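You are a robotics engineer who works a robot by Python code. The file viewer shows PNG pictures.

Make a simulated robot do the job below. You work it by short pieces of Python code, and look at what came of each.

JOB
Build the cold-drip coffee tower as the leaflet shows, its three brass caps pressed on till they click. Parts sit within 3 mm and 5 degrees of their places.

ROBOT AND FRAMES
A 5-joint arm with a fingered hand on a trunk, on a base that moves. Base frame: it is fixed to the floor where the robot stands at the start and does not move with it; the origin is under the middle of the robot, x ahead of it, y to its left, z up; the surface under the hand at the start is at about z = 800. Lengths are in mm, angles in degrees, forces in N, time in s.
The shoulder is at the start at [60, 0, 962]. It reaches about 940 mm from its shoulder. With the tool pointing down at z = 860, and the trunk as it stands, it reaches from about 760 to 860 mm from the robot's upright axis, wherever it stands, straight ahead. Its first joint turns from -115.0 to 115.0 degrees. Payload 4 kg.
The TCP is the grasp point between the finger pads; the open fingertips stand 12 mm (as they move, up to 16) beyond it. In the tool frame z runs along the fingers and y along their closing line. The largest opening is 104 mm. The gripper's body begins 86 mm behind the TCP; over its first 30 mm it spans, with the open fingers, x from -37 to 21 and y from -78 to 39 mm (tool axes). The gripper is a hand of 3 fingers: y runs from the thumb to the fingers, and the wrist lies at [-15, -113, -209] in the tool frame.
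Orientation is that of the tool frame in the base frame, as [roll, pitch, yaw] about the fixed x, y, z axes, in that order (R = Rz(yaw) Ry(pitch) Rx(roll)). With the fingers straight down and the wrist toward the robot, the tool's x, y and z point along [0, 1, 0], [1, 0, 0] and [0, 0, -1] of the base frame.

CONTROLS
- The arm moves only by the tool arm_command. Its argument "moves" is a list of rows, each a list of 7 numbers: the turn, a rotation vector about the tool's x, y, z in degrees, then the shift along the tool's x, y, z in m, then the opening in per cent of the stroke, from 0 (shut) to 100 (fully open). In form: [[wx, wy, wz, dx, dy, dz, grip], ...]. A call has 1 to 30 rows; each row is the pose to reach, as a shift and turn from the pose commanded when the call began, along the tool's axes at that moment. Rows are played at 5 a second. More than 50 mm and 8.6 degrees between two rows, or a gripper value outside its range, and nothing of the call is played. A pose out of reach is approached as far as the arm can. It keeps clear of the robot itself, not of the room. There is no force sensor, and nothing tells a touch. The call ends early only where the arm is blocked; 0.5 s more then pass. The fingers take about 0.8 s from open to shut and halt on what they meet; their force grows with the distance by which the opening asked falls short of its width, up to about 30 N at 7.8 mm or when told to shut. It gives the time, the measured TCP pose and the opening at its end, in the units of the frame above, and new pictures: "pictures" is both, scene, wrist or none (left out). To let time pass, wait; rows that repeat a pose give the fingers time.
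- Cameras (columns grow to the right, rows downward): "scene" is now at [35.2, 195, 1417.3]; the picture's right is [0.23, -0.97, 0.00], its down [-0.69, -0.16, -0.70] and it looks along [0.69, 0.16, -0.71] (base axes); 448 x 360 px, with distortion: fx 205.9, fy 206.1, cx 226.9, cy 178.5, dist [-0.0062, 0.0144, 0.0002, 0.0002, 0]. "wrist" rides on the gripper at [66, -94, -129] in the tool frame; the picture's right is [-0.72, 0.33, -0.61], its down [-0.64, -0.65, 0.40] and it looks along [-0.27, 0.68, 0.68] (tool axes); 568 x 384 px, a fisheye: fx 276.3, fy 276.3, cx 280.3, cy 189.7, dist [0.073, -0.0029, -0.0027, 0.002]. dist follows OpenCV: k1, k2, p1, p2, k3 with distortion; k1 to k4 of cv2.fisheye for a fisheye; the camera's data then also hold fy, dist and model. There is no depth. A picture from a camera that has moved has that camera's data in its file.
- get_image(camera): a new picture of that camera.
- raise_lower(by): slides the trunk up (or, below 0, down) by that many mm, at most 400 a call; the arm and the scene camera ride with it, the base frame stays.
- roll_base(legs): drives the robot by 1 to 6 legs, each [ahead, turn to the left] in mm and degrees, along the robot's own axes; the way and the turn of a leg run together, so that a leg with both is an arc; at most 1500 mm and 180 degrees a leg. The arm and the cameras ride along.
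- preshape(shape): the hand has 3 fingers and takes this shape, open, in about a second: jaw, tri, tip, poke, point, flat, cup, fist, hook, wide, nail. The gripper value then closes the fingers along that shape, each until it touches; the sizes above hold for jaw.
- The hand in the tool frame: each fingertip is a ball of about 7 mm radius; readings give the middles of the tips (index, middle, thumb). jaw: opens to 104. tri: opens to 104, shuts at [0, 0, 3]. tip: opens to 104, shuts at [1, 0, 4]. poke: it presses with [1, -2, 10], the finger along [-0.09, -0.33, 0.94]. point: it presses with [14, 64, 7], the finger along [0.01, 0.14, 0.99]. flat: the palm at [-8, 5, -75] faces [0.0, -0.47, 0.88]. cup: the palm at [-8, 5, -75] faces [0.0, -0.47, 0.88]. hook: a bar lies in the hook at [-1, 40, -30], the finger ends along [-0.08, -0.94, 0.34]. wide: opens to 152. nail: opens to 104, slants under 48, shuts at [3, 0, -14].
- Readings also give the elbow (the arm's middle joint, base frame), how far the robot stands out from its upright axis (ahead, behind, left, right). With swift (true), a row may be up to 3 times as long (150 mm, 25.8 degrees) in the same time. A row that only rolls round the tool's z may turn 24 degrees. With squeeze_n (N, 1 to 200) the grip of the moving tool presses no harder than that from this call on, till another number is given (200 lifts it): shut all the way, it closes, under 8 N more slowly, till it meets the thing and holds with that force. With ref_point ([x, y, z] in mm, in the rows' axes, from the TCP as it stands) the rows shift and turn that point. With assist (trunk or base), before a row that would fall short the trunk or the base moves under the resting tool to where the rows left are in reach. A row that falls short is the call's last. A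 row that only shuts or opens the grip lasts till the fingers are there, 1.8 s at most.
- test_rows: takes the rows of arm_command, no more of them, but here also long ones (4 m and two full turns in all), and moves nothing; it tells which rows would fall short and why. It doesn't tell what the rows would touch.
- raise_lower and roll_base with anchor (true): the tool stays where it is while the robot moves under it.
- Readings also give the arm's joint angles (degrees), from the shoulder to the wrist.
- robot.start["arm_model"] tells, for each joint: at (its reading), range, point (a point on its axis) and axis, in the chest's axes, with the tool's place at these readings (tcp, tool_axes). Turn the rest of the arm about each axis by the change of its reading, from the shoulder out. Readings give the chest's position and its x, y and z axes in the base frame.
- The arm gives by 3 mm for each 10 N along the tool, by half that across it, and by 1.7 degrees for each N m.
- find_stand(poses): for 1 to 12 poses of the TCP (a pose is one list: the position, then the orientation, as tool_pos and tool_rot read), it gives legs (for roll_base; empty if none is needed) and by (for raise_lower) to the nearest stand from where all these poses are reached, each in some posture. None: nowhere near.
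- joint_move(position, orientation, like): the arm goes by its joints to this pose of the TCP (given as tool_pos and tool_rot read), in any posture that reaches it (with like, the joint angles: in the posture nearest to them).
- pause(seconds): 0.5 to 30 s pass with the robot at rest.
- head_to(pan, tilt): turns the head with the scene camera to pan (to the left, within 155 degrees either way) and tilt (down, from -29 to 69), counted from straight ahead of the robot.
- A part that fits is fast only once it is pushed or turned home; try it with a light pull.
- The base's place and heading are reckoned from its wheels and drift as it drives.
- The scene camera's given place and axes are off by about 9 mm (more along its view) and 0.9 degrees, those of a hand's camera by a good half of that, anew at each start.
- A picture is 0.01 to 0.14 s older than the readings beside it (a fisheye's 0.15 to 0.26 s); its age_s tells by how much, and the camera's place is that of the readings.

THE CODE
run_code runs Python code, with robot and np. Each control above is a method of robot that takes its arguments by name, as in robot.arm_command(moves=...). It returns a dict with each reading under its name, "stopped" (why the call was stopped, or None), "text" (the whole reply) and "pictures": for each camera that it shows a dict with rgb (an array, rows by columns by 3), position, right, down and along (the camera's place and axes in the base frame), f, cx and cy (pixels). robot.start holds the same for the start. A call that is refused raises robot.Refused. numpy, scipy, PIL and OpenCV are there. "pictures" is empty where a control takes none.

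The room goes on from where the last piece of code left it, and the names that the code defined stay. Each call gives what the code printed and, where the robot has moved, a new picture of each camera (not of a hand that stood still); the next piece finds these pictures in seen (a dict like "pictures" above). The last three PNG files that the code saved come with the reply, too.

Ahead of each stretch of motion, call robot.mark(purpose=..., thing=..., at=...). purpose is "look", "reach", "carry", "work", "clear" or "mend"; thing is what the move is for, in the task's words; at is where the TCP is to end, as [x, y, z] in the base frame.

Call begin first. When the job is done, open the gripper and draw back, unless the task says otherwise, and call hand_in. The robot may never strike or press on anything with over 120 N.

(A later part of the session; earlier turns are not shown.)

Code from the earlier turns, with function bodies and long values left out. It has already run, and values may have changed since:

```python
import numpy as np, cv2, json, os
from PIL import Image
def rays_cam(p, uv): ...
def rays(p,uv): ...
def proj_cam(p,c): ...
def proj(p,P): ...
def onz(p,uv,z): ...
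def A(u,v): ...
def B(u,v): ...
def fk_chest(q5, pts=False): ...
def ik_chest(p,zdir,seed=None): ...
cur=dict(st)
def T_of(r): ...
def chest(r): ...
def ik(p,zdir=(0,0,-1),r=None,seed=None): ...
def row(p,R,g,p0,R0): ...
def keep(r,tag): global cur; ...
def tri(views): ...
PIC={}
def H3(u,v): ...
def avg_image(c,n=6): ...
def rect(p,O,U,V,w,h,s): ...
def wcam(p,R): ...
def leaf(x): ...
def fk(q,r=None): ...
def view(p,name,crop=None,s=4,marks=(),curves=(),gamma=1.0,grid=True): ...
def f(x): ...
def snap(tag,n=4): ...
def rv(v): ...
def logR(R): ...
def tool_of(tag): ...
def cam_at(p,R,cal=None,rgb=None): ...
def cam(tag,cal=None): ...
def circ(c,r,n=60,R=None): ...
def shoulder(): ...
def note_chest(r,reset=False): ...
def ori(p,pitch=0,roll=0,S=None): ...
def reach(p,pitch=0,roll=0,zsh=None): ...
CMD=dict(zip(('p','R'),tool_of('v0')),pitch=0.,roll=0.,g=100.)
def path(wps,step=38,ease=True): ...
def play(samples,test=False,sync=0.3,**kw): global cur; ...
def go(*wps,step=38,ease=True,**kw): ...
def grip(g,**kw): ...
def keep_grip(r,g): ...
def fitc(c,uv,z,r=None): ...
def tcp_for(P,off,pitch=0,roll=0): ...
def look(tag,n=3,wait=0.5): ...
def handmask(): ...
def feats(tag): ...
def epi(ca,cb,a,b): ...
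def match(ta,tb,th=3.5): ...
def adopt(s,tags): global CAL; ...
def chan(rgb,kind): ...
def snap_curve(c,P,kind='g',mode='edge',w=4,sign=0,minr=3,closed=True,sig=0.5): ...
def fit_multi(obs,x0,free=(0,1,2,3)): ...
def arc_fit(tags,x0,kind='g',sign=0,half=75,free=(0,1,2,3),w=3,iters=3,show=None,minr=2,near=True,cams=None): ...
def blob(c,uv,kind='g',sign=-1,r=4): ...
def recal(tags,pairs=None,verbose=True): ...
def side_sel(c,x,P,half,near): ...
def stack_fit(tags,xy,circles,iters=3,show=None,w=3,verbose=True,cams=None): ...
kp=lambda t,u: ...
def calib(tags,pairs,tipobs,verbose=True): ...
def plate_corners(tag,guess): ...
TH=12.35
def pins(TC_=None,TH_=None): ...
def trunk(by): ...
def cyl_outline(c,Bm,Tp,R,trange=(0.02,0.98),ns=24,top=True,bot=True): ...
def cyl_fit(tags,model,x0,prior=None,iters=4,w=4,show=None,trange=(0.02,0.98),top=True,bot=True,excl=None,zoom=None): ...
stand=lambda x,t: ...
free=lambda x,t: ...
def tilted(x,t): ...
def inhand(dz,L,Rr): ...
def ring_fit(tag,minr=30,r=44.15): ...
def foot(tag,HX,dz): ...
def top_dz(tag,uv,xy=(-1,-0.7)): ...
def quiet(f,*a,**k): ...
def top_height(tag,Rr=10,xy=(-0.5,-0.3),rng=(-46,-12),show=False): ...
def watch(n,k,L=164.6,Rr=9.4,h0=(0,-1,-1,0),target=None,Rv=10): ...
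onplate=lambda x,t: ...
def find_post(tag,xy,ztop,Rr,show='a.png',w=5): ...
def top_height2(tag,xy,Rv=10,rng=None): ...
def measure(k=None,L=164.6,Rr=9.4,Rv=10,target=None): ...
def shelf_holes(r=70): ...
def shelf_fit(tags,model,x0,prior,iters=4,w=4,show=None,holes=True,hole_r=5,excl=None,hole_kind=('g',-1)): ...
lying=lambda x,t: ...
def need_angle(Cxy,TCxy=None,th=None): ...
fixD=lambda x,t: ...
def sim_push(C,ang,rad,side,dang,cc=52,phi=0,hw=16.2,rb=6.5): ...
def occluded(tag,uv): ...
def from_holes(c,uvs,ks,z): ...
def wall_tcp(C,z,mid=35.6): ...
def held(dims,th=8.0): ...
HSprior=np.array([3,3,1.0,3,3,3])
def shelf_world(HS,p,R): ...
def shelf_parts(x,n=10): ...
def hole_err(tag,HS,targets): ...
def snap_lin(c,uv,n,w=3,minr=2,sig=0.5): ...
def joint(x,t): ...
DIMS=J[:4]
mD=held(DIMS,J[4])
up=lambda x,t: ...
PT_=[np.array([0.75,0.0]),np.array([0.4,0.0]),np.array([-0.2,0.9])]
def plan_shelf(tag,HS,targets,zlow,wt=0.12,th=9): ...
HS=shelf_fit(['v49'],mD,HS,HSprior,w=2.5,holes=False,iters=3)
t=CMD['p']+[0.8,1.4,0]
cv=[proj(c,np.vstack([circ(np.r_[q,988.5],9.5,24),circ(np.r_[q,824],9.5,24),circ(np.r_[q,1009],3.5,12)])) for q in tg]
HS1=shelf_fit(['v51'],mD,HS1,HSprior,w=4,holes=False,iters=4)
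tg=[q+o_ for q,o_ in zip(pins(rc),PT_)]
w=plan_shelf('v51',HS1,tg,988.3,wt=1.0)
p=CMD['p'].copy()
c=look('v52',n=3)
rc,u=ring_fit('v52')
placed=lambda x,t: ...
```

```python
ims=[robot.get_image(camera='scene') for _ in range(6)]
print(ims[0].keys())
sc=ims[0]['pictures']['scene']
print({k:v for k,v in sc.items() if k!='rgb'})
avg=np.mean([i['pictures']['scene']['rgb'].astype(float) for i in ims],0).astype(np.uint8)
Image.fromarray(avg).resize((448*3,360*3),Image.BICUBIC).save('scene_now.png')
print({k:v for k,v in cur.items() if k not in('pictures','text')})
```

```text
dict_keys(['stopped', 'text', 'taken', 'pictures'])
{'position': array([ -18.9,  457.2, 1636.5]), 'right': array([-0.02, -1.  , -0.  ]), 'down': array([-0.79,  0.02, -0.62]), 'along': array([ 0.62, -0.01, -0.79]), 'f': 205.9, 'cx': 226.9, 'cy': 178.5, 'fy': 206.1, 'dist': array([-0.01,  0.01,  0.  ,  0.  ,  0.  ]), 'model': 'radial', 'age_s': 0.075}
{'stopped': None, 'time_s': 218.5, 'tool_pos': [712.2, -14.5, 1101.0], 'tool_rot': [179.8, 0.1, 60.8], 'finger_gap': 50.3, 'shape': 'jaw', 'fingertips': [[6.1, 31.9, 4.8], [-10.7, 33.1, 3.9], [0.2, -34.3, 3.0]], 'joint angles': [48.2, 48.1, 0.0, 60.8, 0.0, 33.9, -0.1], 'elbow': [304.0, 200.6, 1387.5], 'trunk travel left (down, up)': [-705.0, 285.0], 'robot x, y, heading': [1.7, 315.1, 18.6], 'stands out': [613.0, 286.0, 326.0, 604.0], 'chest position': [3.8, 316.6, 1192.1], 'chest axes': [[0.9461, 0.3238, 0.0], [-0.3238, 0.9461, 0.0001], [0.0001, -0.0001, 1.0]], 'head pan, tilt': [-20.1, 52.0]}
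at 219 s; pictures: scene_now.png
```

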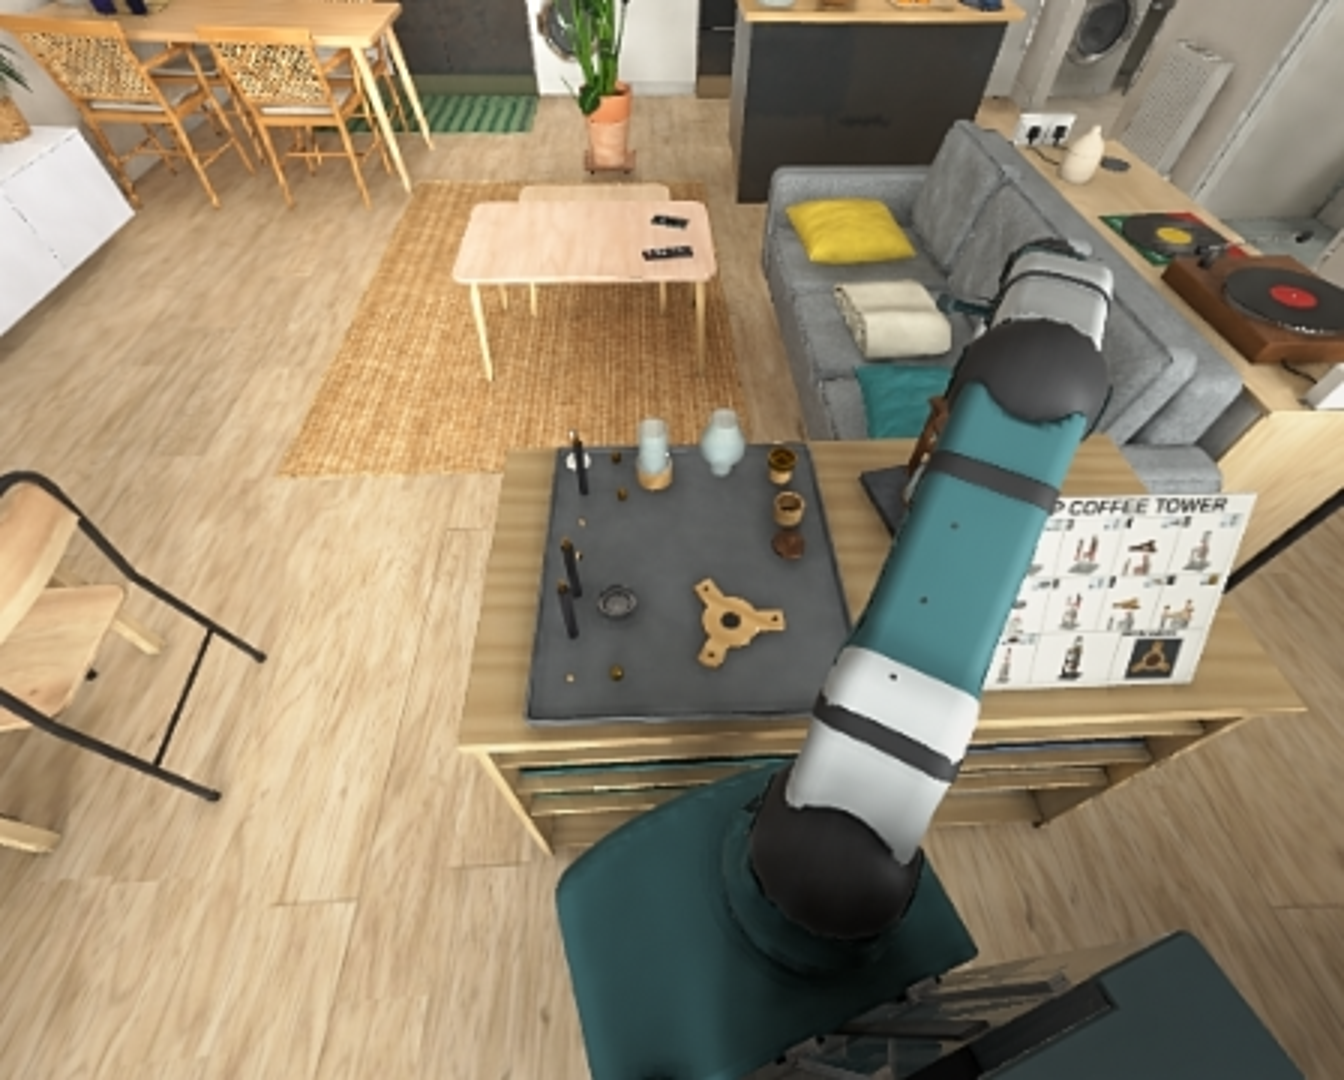

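```python
def crops(P,tags,name,half=45,s=5,curves=None,gamma=1.0,ncol=3):
    ims=[]
    for t in tags:
        c=cam(t); m=proj(c,np.array([P],float))[0]
        cv=[proj(c,q) for q in curves] if curves else ()
        x0,y0=int(m[0]-half),int(m[1]-half)
        x0=min(max(x0,0),568-2*half); y0=min(max(y0,0),384-2*half)
        a=view(c,None,(x0,y0,x0+2*half,y0+2*half),s,curves=cv,gamma=gamma).copy()
        cv2.putText(a,t,(20,a.shape[0]-8),0,0.6,(255,255,0),2); ims.append(a)
    while len(ims)%ncol and len(ims)>ncol: ims.append(np.zeros_like(ims[0]))
    Image.fromarray(np.vstack([np.hstack(ims[i:i+ncol]) for i in range(0,len(ims),ncol)])).save(name)
def vis(P,prefix='v'):
    out=[]
    for t in PIC:
        if not t.startswith(prefix): continue
        try: c=cam(t)
        except Exception as e: continue
        u=proj(c,np.array([P],float))[0]; d=np.linalg.norm(c['position']-P)
        if 5<u[0]<563 and 5<u[1]<379 and (np.array(P)-c['position'])@c['along']>0 and not occluded(t,u)[0]: out.append((t,int(d),u.round().astype(int).tolist(),c['position'].round().tolist()))
    return out
for o in vis(np.array([790,463,890.])): print(o)
```

```text
('v0', 465, [252, 279], [554.0, 573.0, 1276.0])
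('v5', 385, [15, 105], [626.0, 279.0, 1187.0])
('v10', 297, [49, 23], [612.0, 304.0, 1068.0])
('v12', 284, [48, 6], [615.0, 304.0, 1048.0])
('v42', 321, [356, 105], [489.0, 490.0, 1000.0])
('v43', 239, [389, 96], [560.0, 497.0, 948.0])
('v44', 216, [380, 94], [583.0, 491.0, 947.0])
('v45', 195, [251, 37], [618.0, 425.0, 975.0])
('v46', 190, [270, 8], [613.0, 423.0, 946.0])
('v47', 193, [257, 21], [614.0, 422.0, 958.0])
at 219 s; pictures: none, as the robot has not moved
```

```python
crops([790,463,880.],['v0','v42','v43','v44','v45','v10'],'a.png',half=70,s=4)
```

```text
at 219 s; pictures: a.png
```

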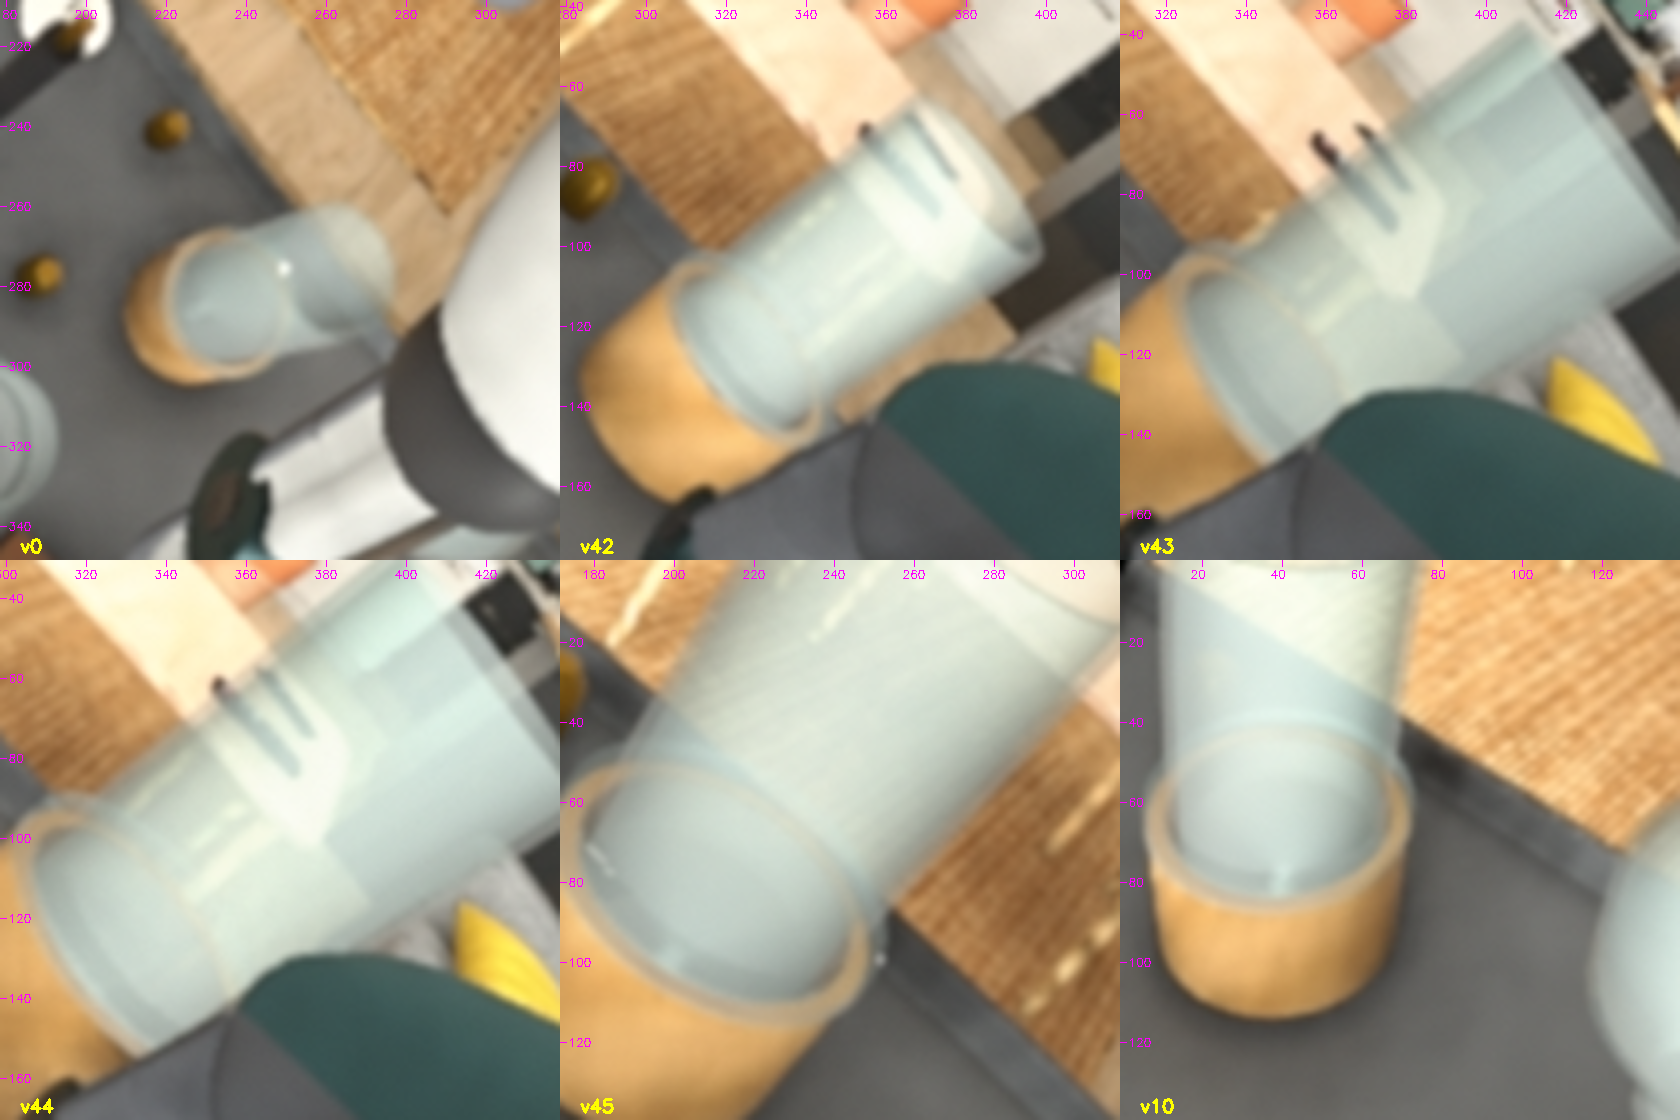

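```python
tags=['v0','v42','v10','v45','v44']
xh=cyl_fit(tags,lambda x,t:(np.r_[x[:2],808.6],np.r_[x[:2],x[2]],x[3]),[790,463,846,30],prior=np.array([10,10,10,5]),top=False,show='a.png')
```

```text
fit [789.72 464.77 845.96  30.83] rms 0.91 [0, 24, 4, 5, 16, 8, 0, 17, 7, 24, 10, 6, 0, 0, 6]
at 219 s; pictures: none, as the robot has not moved
```

```python
xy,cs=stack_fit(['v0','v42','v10','v45'],[789.7,464.8],[dict(z=808.6,r=30.5,near=True,half=70,kind='y',sign=1,fz=False),dict(z=846,r=30.8,near=True,half=60,kind='y',sign=0)],show='b.png')
xg=cyl_fit(['v0','v42','v10','v45','v44','v43'],lambda x,t:(np.r_[x[:2],870],np.r_[x[:2],x[2]],x[3]),[789.7,464.8,935,26],prior=np.array([1,1,3,5]),top=False,bot=False)
crops([790,463,895.],['v0','v42','v43','v44','v45','v10'],'a.png',half=70,s=4,curves=[circ([*xg[:2],935],xg[3]),circ([*xg[:2],849],31),circ([*xg[:2],808.6],30.7)])
```

```text
xy [780.57 464.73] [(808.6, 31.5), (844.0, 26.1)] rms 0.84 [(0, 'v0', 28), (0, 'v42', 23), (0, 'v10', 28), (0, 'v45', 28), (1, 'v0', 24), (1, 'v42', 24), (1, 'v10', 20), (1, 'v45', 8)]
fit [782.35 465.53 934.98  26.92] rms 0.97 [24, 24, 24, 23, 18, 17, 24, 11, 10, 21, 14, 22]
at 219 s; pictures: b.png, a.png
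```

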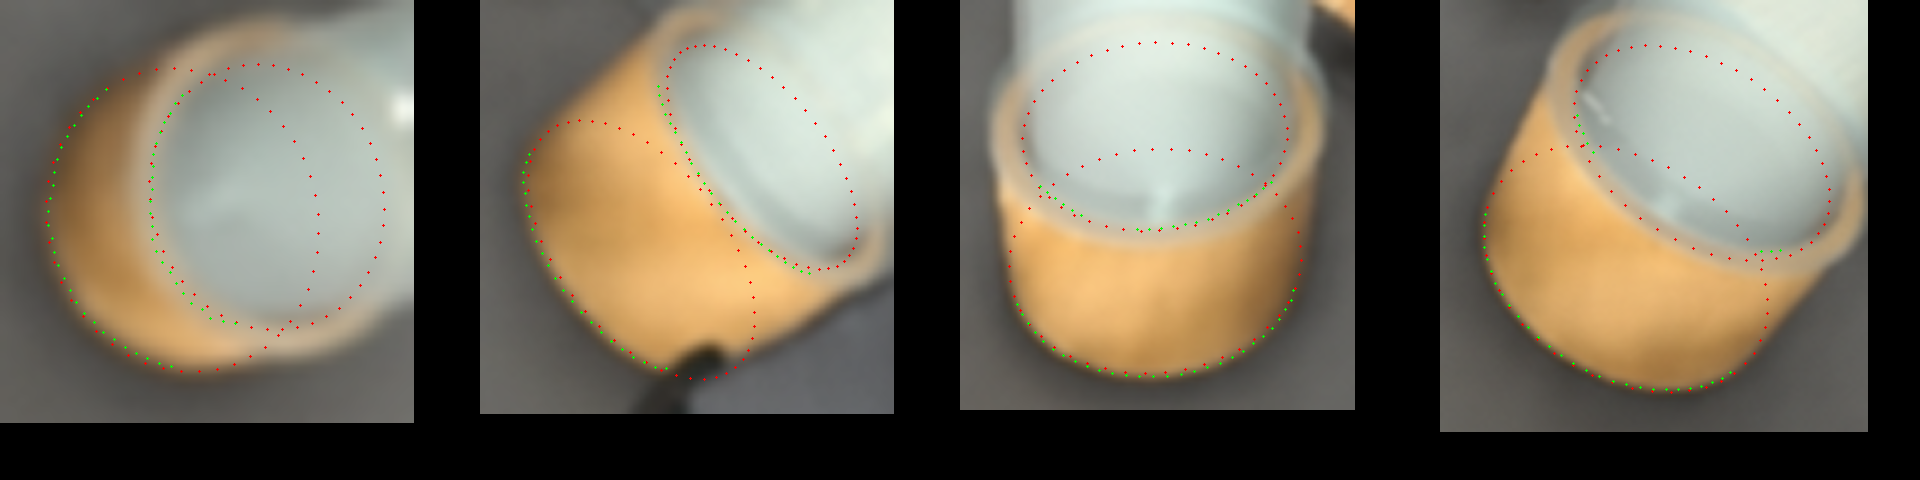

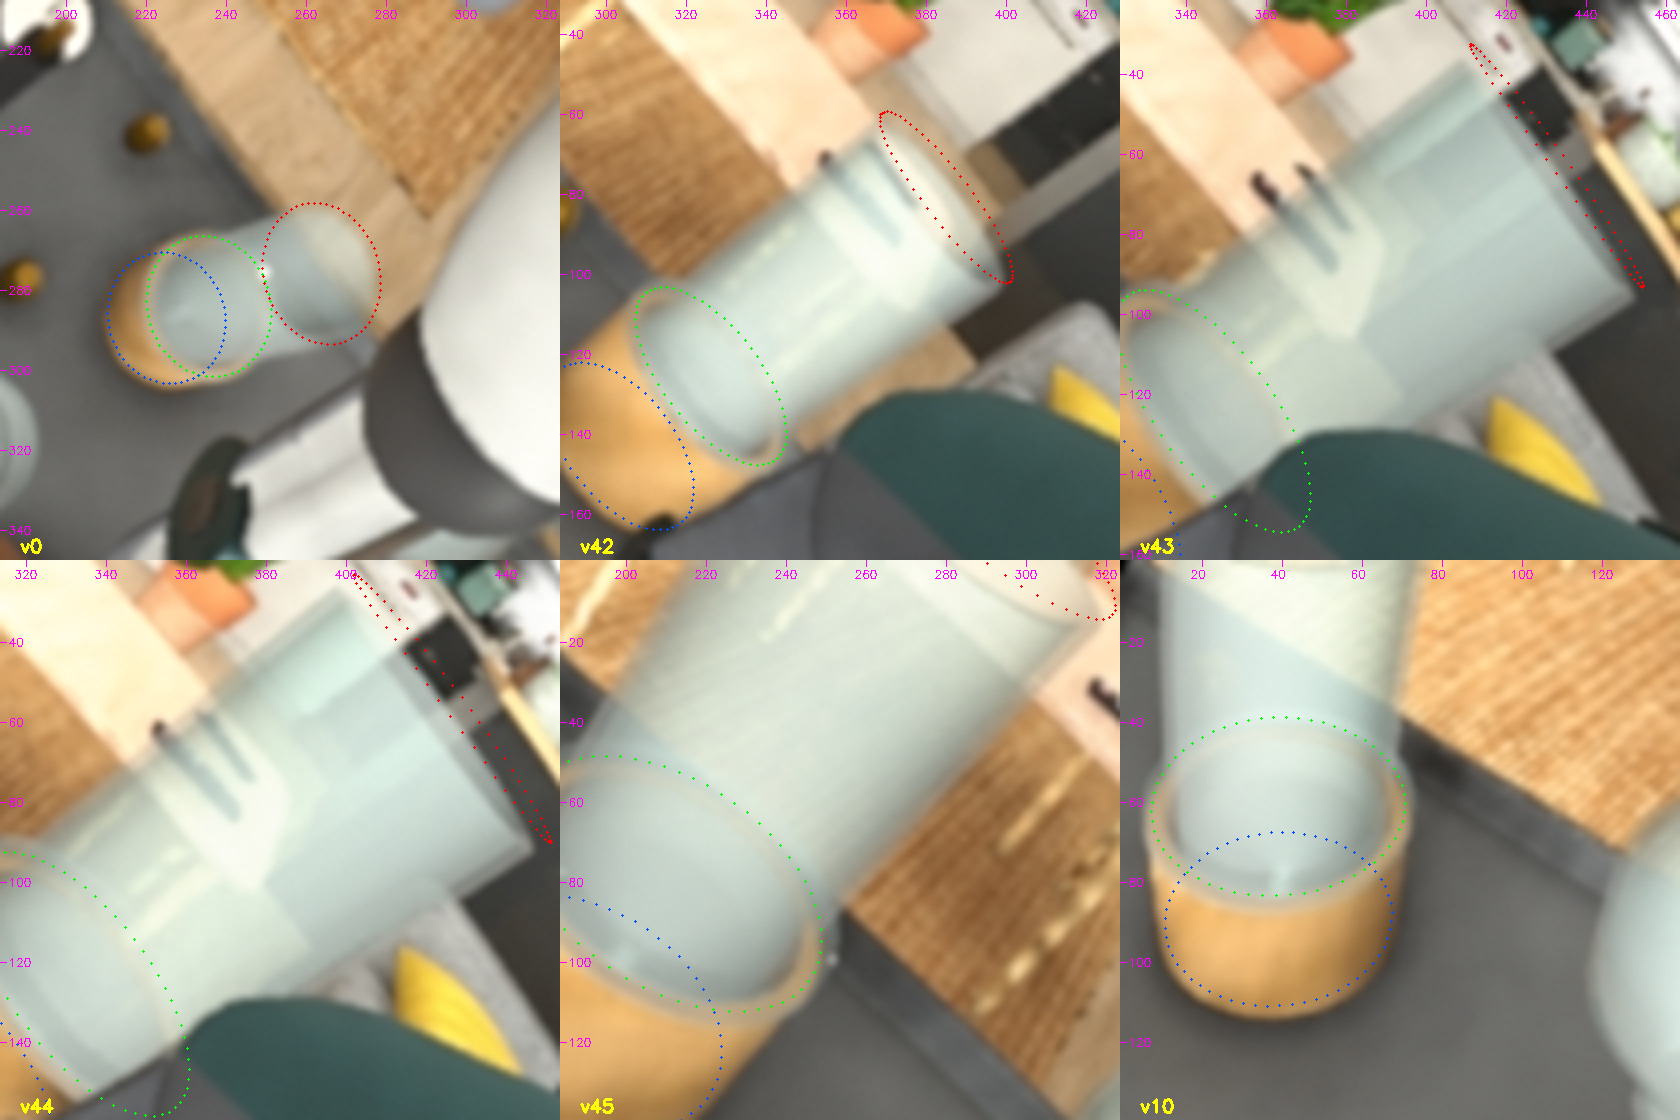

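```python
OFF=np.array([-2,-0.5,3.5])
CY=np.array([780.6,464.8])
pg=tcp_for([*CY,910],OFF); ph=pg+[0,0,48]
print(pg,reach(pg))
robot.mark(purpose='reach',thing='glass cylinder',at=pg.tolist())
go(dict(p=[760,300,1065],g=70),dict(p=ph+[0,-10,40],g=76),dict(p=ph,g=76),sync=0.15)
c=look('v53')
view(c,'a.png',s=2,curves=[proj(c,circ([*CY,930],26.5)),proj(c,circ([*CY,846],32)),proj(c,circ([*CY,808.6],31.5))])
```

```text
[780.77 466.85 913.5 ] 621.7373312175124
at [783.1 466.6 960.2] err [ 2.33 -0.25 -1.3 ] rot err [-0.2  -0.03  0.29] gap 80.3 stop None t 222.1 chest z 1192.1
at 223 s; pictures: scene, wrist, a.png
```

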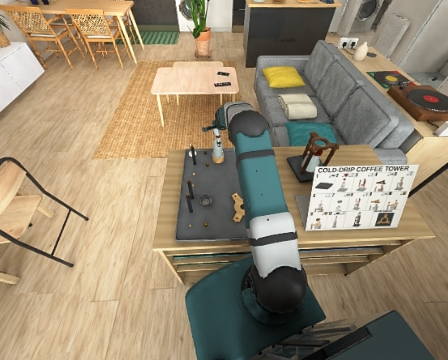

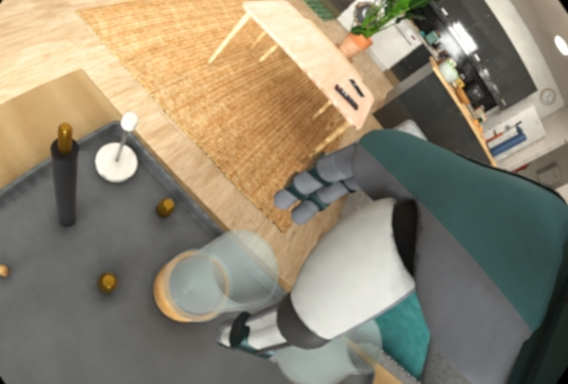

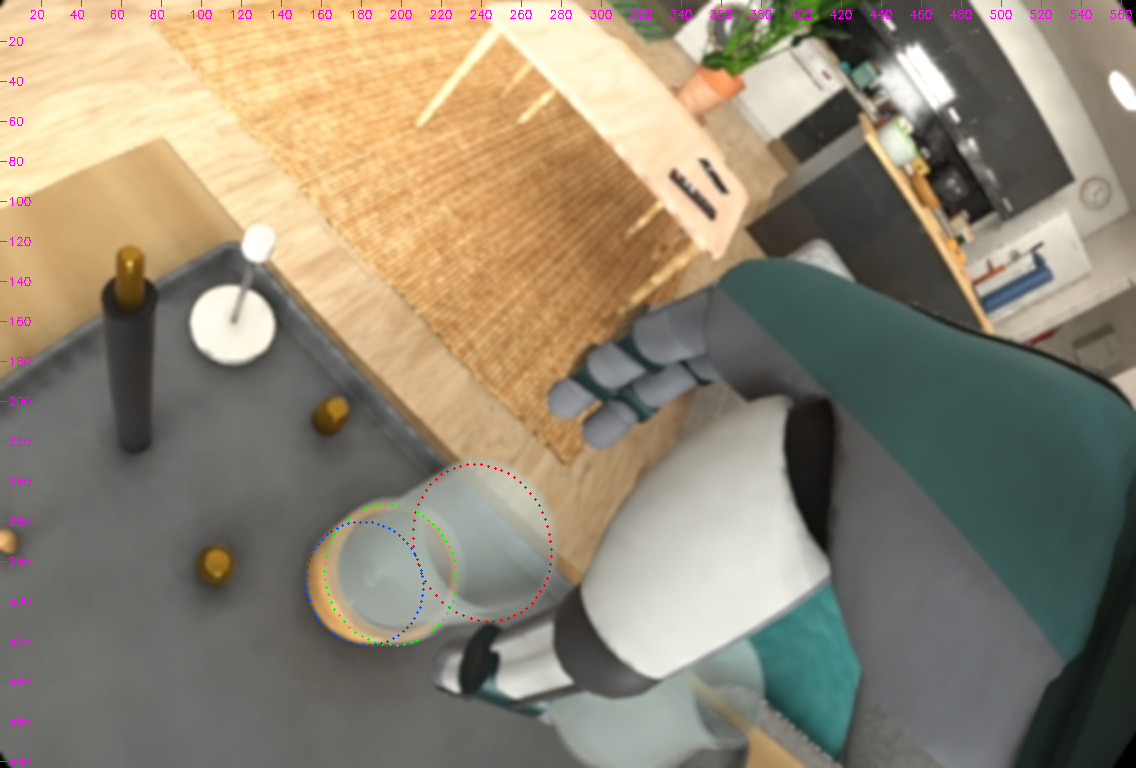

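```python
xy,cs=stack_fit(['v53','v0','v42'],CY,[dict(z=808.6,r=31.5,near=True,half=70,kind='y',sign=1,fz=False),dict(z=931,r=27.3,near=False,half=90,kind='c',sign=1)],show='b.png')
view(cam('v53'),'a.png',(140,210,300,340),7,curves=[proj(c,circ([*xy,cs[1]['z']],cs[1]['r'])),proj(c,circ([*xy,846],33)),proj(c,circ([*xy,808.6],31.5))])
```

```text
xy [781.61 464.93] [(808.6, 31.7), (931.5, 27.4)] rms 0.78 [(0, 'v53', 28), (0, 'v0', 28), (0, 'v42', 23), (1, 'v53', 27), (1, 'v0', 31), (1, 'v42', 30)]
at 223 s; pictures: b.png, a.png
```

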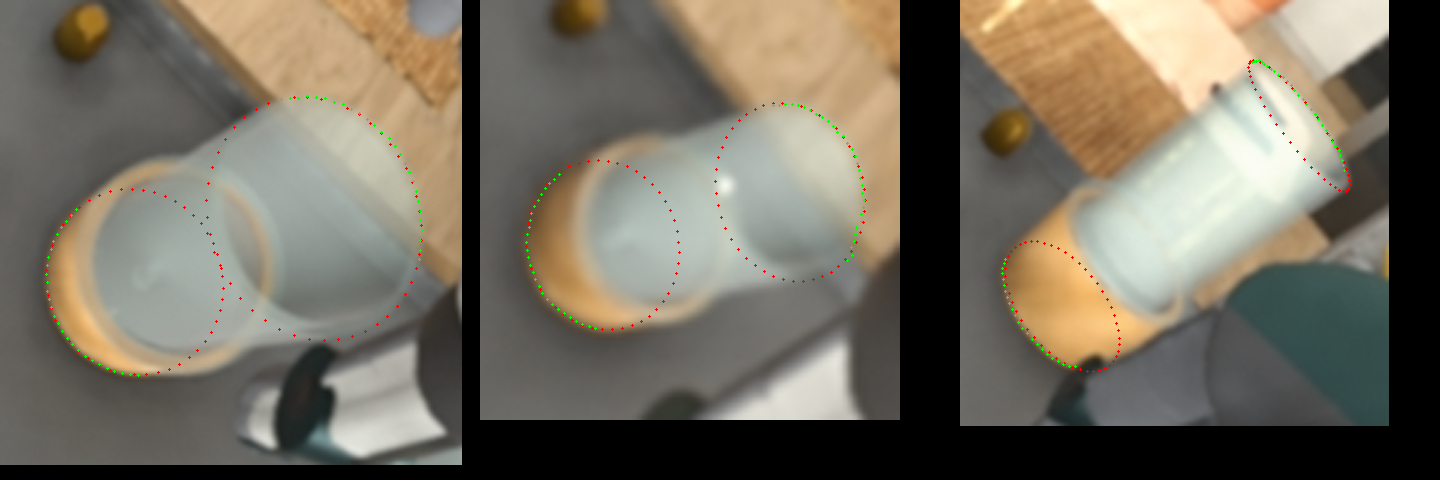

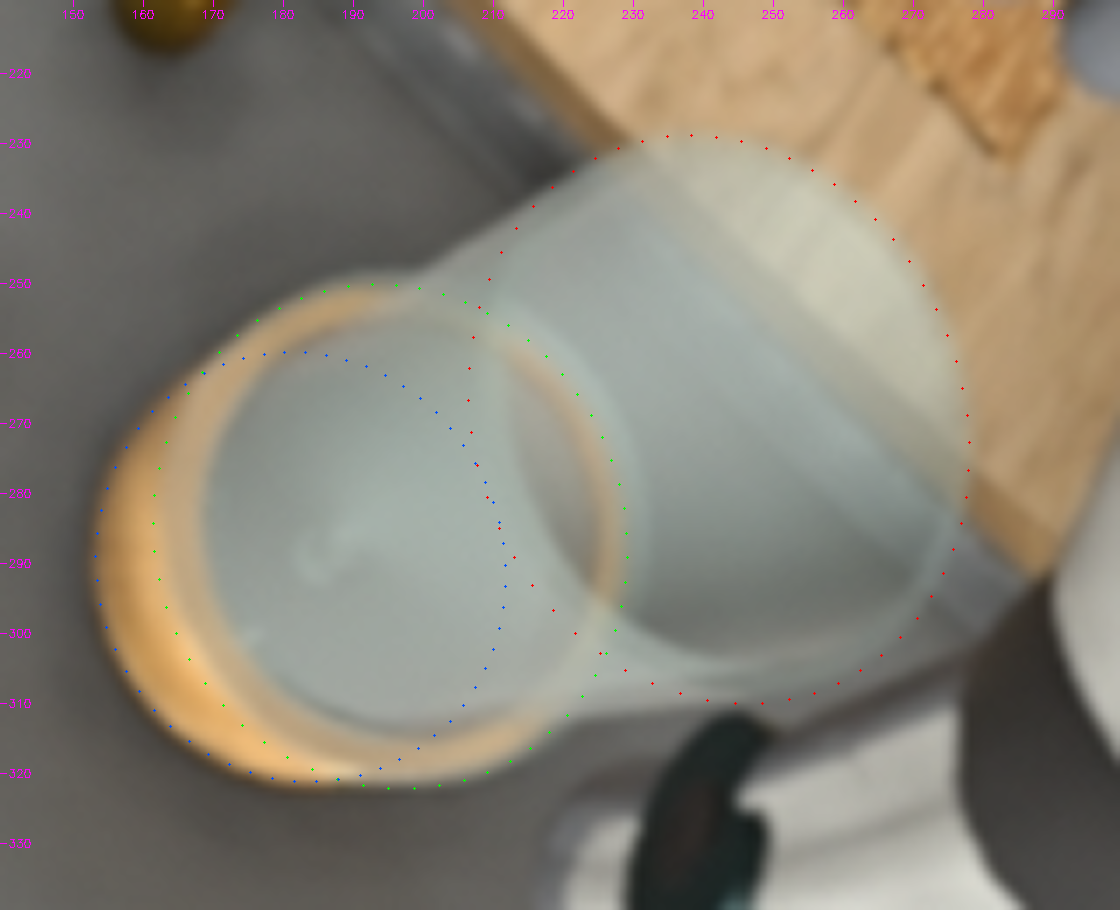

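```python
CY=xy.copy()
pg=tcp_for([*CY,908],OFF)
robot.mark(purpose='reach',thing='glass cylinder',at=pg.tolist())
go(dict(p=pg+[-1.0,0,0.5],g=72),sync=0.2,step=25)
r=grip(42,squeeze_n=14)
c=look('v54')
p,R=tool_of('v54'); print(p,cur['fingertips'],cur['finger_gap'])
view(c,'a.png',(130,120,380,340),4,curves=[proj(c,circ([*CY,931.5],27.4)),proj(c,circ([*CY,848],33.5)),proj(c,circ([*CY,808.6],31.7))])
```

```text
at [780.1 467.1 912.1] err [-0.69  0.12  0.1 ] rot err [-0.1  -0.02  0.18] gap 73.5 stop None t 223.7 chest z 1192.1
gap 45.5 tips [[6.1, 29.5, 4.2], [-10.9, 30.1, 4.3], [-0.1, -30.9, 3.1]] pos [780.1, 467.2, 912.4] [-180.0, 0.1, 99.4] None
[780.24 466.22 912.97] [[6.1, 29.5, 4.2], [-10.9, 30.1, 4.3], [0.1, -32.4, 3.2]] 46.0
at 226 s; pictures: scene, wrist, a.png
```

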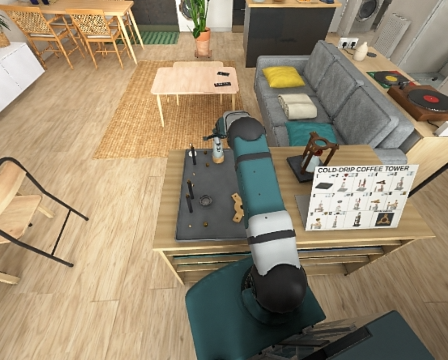

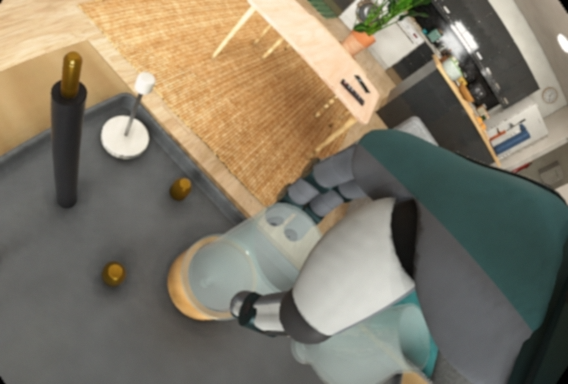

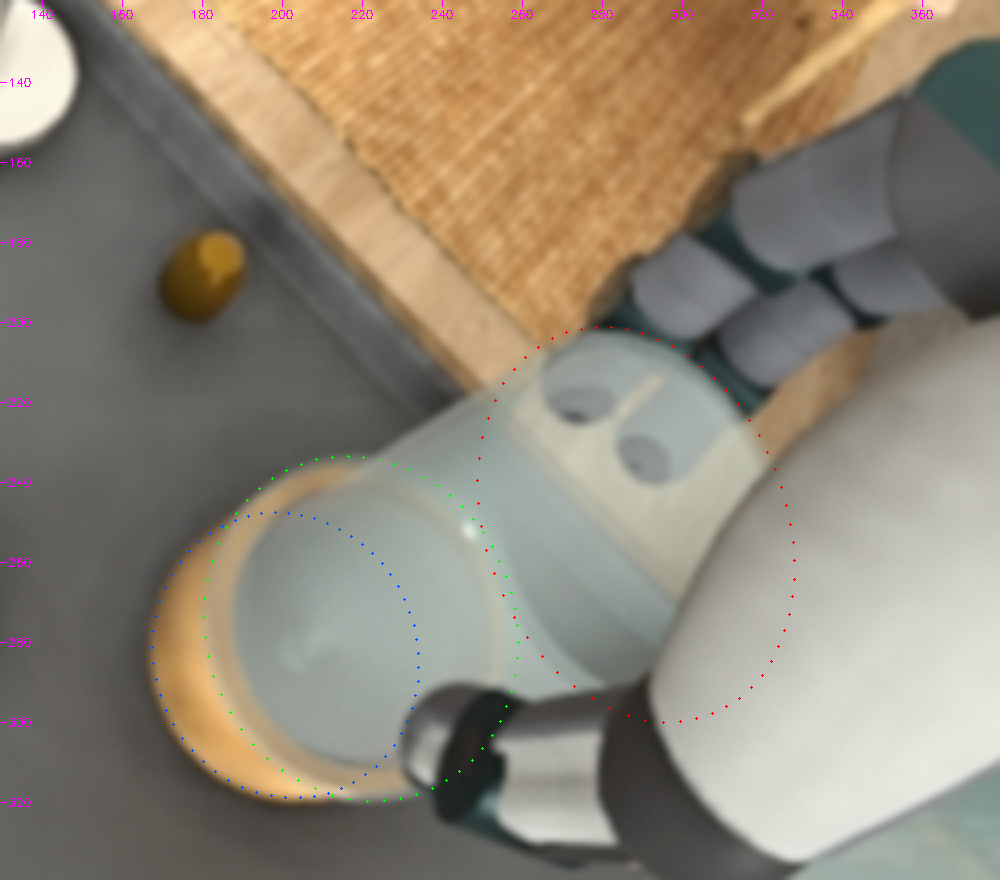

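```python
robot.mark(purpose='carry',thing='glass cylinder',at=[704,-34,1065])
p0=CMD['p'].copy()
go(p0+[0,0,75],step=22,sync=0.15)
c=look('v55')
p,R=tool_of('v55'); p54,R54=tool_of('v54')
def carried(P,t0,t1):
    p0,R0=tool_of(t0); p1,R1=tool_of(t1); return (np.asarray(P,float)-p0)@R0@R1.T+p1
view(c,'a.png',(130,150,380,370),4,curves=[proj(c,carried(circ([*CY,931.5],27.4),'v54','v55')),proj(c,carried(circ([*CY,848],33.5),'v54','v55')),proj(c,circ([*CY,808.6],31.7))])
```

```text
at [780.4 466.4 986. ] err [-0.25 -0.61 -1.02] rot err [-0.1  -0.02  0.18] gap 45.8 stop None t 227.1 chest z 1192.1
at 228 s; pictures: scene, wrist, a.png
```

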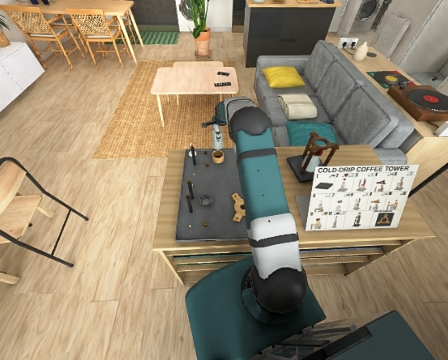

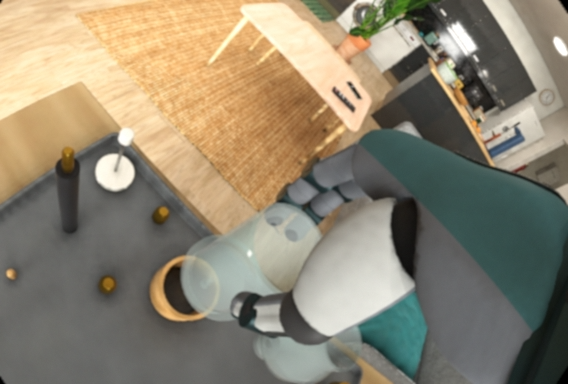

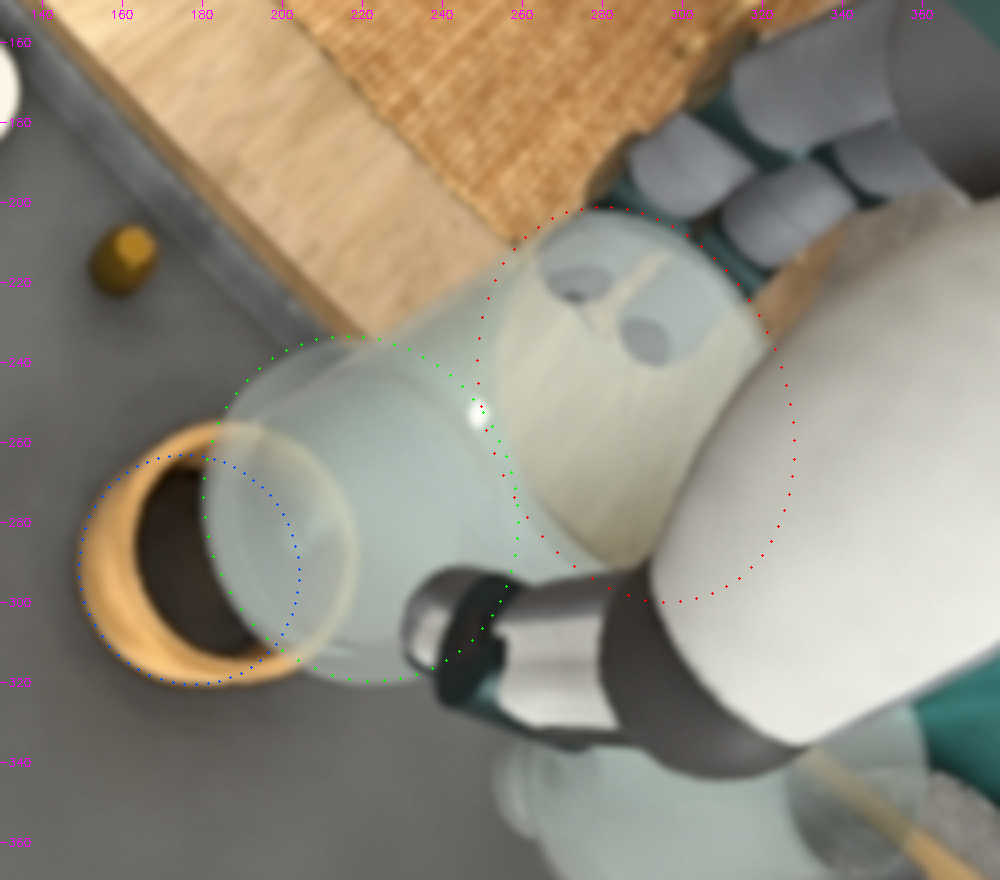

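```python
xy2,cs2=stack_fit(['v55'],CY,[dict(z=808.6,r=31.7,near=True,half=70,kind='y',sign=1,fz=False),dict(z=845,r=27.5,near=True,half=70,kind='g',sign=-1,fr=True)],show='b.png')
FLo=(np.r_[CY,845]-p54)@R54; print('flange in tool',FLo, (np.r_[CY,931.5]-p54)@R54)
SH=np.array([704.6,-35.8,997.6])
pt=tcp_for(SH,FLo); print(pt,reach(pt+[0,0,70]))
robot.mark(purpose='carry',thing='glass cylinder',at=pt.tolist())
go(dict(p=[770,380,1090]),dict(p=[735,130,1150]),dict(p=pt+[0,8,75]),dict(p=pt+[0,0,50]),sync=0.15)
c=look('v56')
def ov(tag,t0,name='a.png',crop=(130,150,380,370)):
    c=cam(tag)
    view(c,name,crop,4,curves=[proj(c,carried(circ([*CY,931.5],27.4),t0,tag)),proj(c,carried(circ([*CY,848],33.5),t0,tag)),proj(c,circ(SH,28)),proj(c,circ(SH,43.5))])
ov('v56','v54')
print(carried([*CY,845],'v54','v56'))
```

```text
xy [781.93 465.12] [(808.6, 31.7), (848.4, 27.2)] rms 0.16 [(0, 'v55', 28), (1, 'v55', 28)]
flange in tool [-1.37  1.07 67.97] [ -1.54   1.17 -18.53]
[ 704.38  -34.08 1065.57] 646.125142815767
at [ 704.3  -32.8 1114.7] err [-0.08  1.28 -0.87] rot err [ 0.33  0.15 -0.19] gap 45.9 stop None t 231.7 chest z 1192.1
[ 704.32  -35.02 1046.83]
at 232 s; pictures: scene, wrist, b.png, a.png
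```

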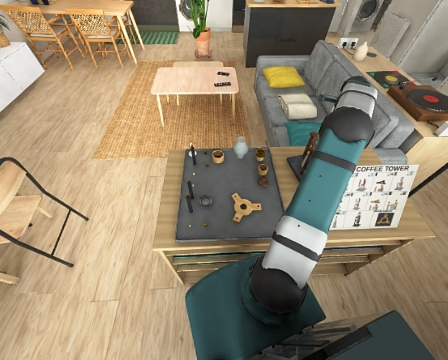

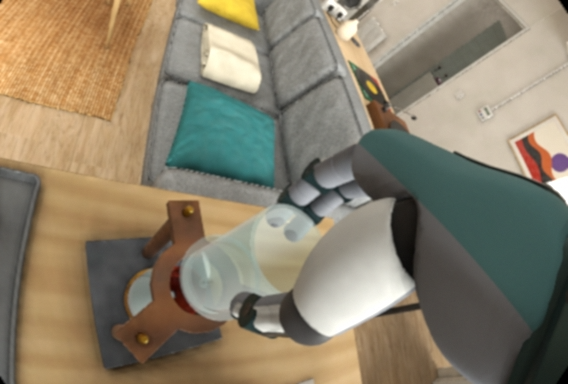

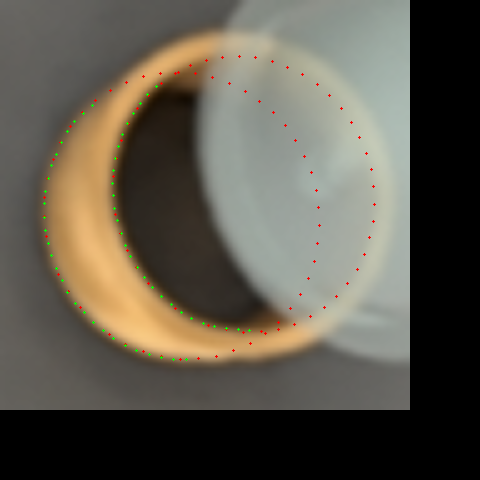

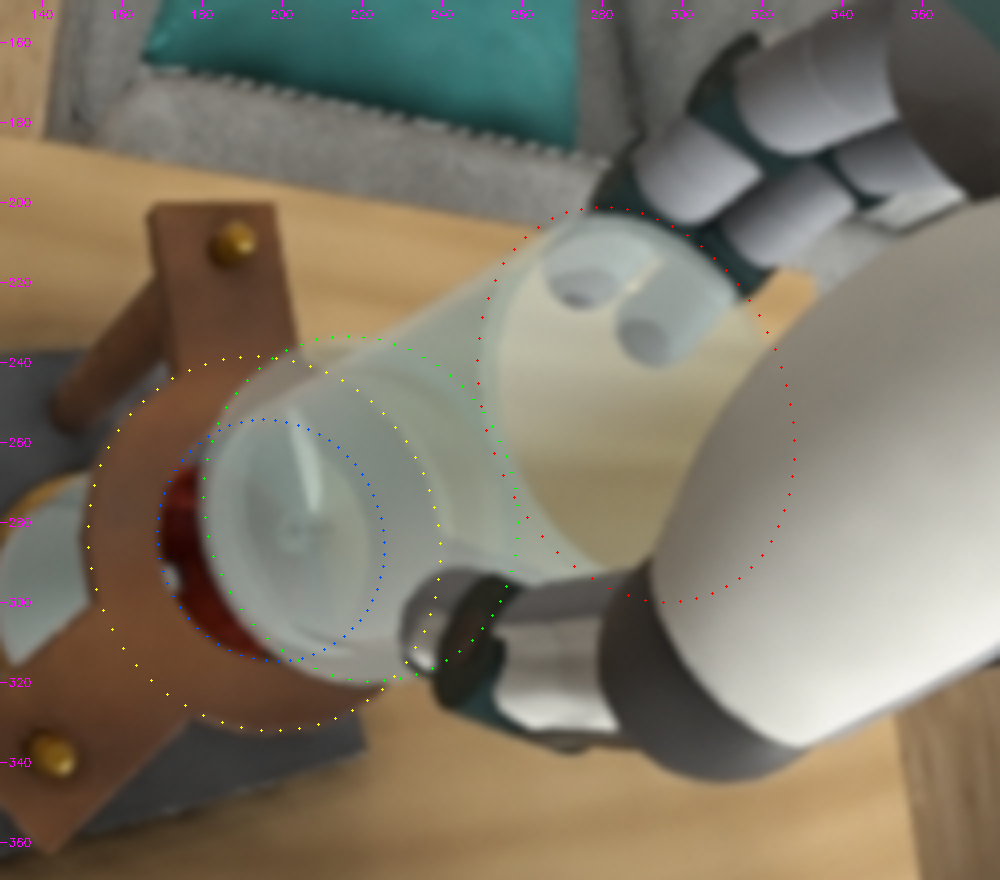

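```python
f=carried([*CY,848.4],'v54','v56'); d=SH-f; print(d)
p0=CMD['p'].copy()
go(p0+[d[0],d[1],d[2]+16],step=18,sync=0)
go(p0+[d[0],d[1],d[2]+0.3],step=5,ease=False,sync=0)
c=look('v57'); ov('v57','v54'); print(carried([*CY,848.4],'v54','v57'),cur['fingertips'])
```

```text
[  0.27  -0.76 -52.63]
at [ 703.8  -34.1 1077.8] err [-0.84  0.54 -1.01] rot err [ 0.24  0.21 -0.16] gap 45.9 stop None t 233.4 chest z 1192.1
at [ 704.   -35.6 1065. ] err [-0.64 -0.96  1.89] rot err [ 0.05  0.09 -0.26] gap 45.9 stop None t 234.7 chest z 1192.2
[704.8  -36.92 999.66] [[6.7, 29.9, 4.2], [-10.9, 30.4, 3.1], [0.1, -31.6, 2.3]]
at 235 s; pictures: scene, wrist, a.png
```

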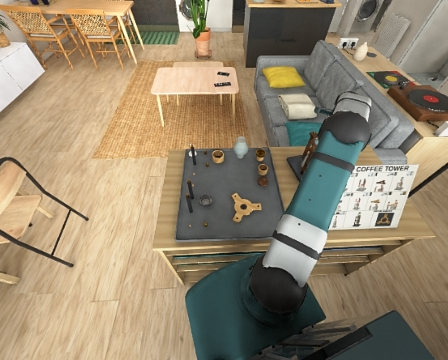

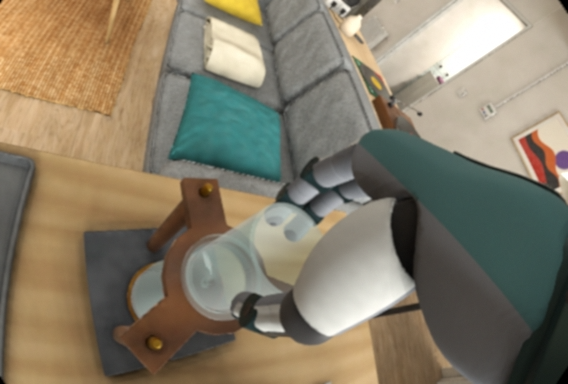

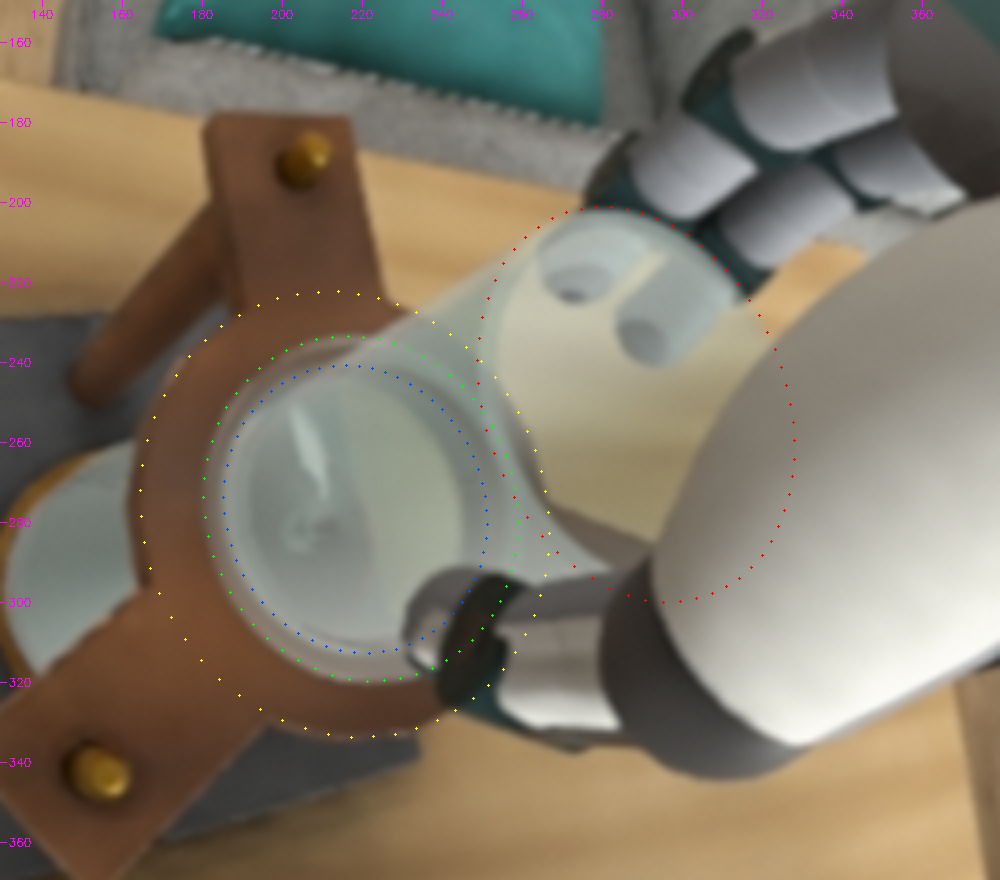

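```python
for o in vis(np.array([830,613,850.])): print(o)
crops([830,613,855.],['v0','v42','v43','v44','v53','v54'],'a.png',half=55,s=5)
```

```text
('v0', 509, [205, 203], [554.0, 573.0, 1276.0])
('v1', 379, [239, 130], [554.0, 546.0, 1102.0])
('v2', 356, [285, 100], [530.0, 550.0, 1032.0])
('v2b', 356, [285, 100], [530.0, 551.0, 1032.0])
('v3', 402, [294, 125], [494.0, 563.0, 1067.0])
('v4', 384, [310, 110], [494.0, 562.0, 1031.0])
('v22', 397, [308, 156], [503.0, 594.0, 1075.0])
('v23', 399, [308, 155], [500.0, 592.0, 1075.0])
('v42', 392, [265, 29], [489.0, 490.0, 1000.0])
('v53', 291, [127, 138], [693.0, 515.0, 1088.0])
('v54', 254, [140, 107], [691.0, 515.0, 1040.0])
('v55', 313, [124, 151], [691.0, 515.0, 1113.0])
at 235 s; pictures: a.png
```

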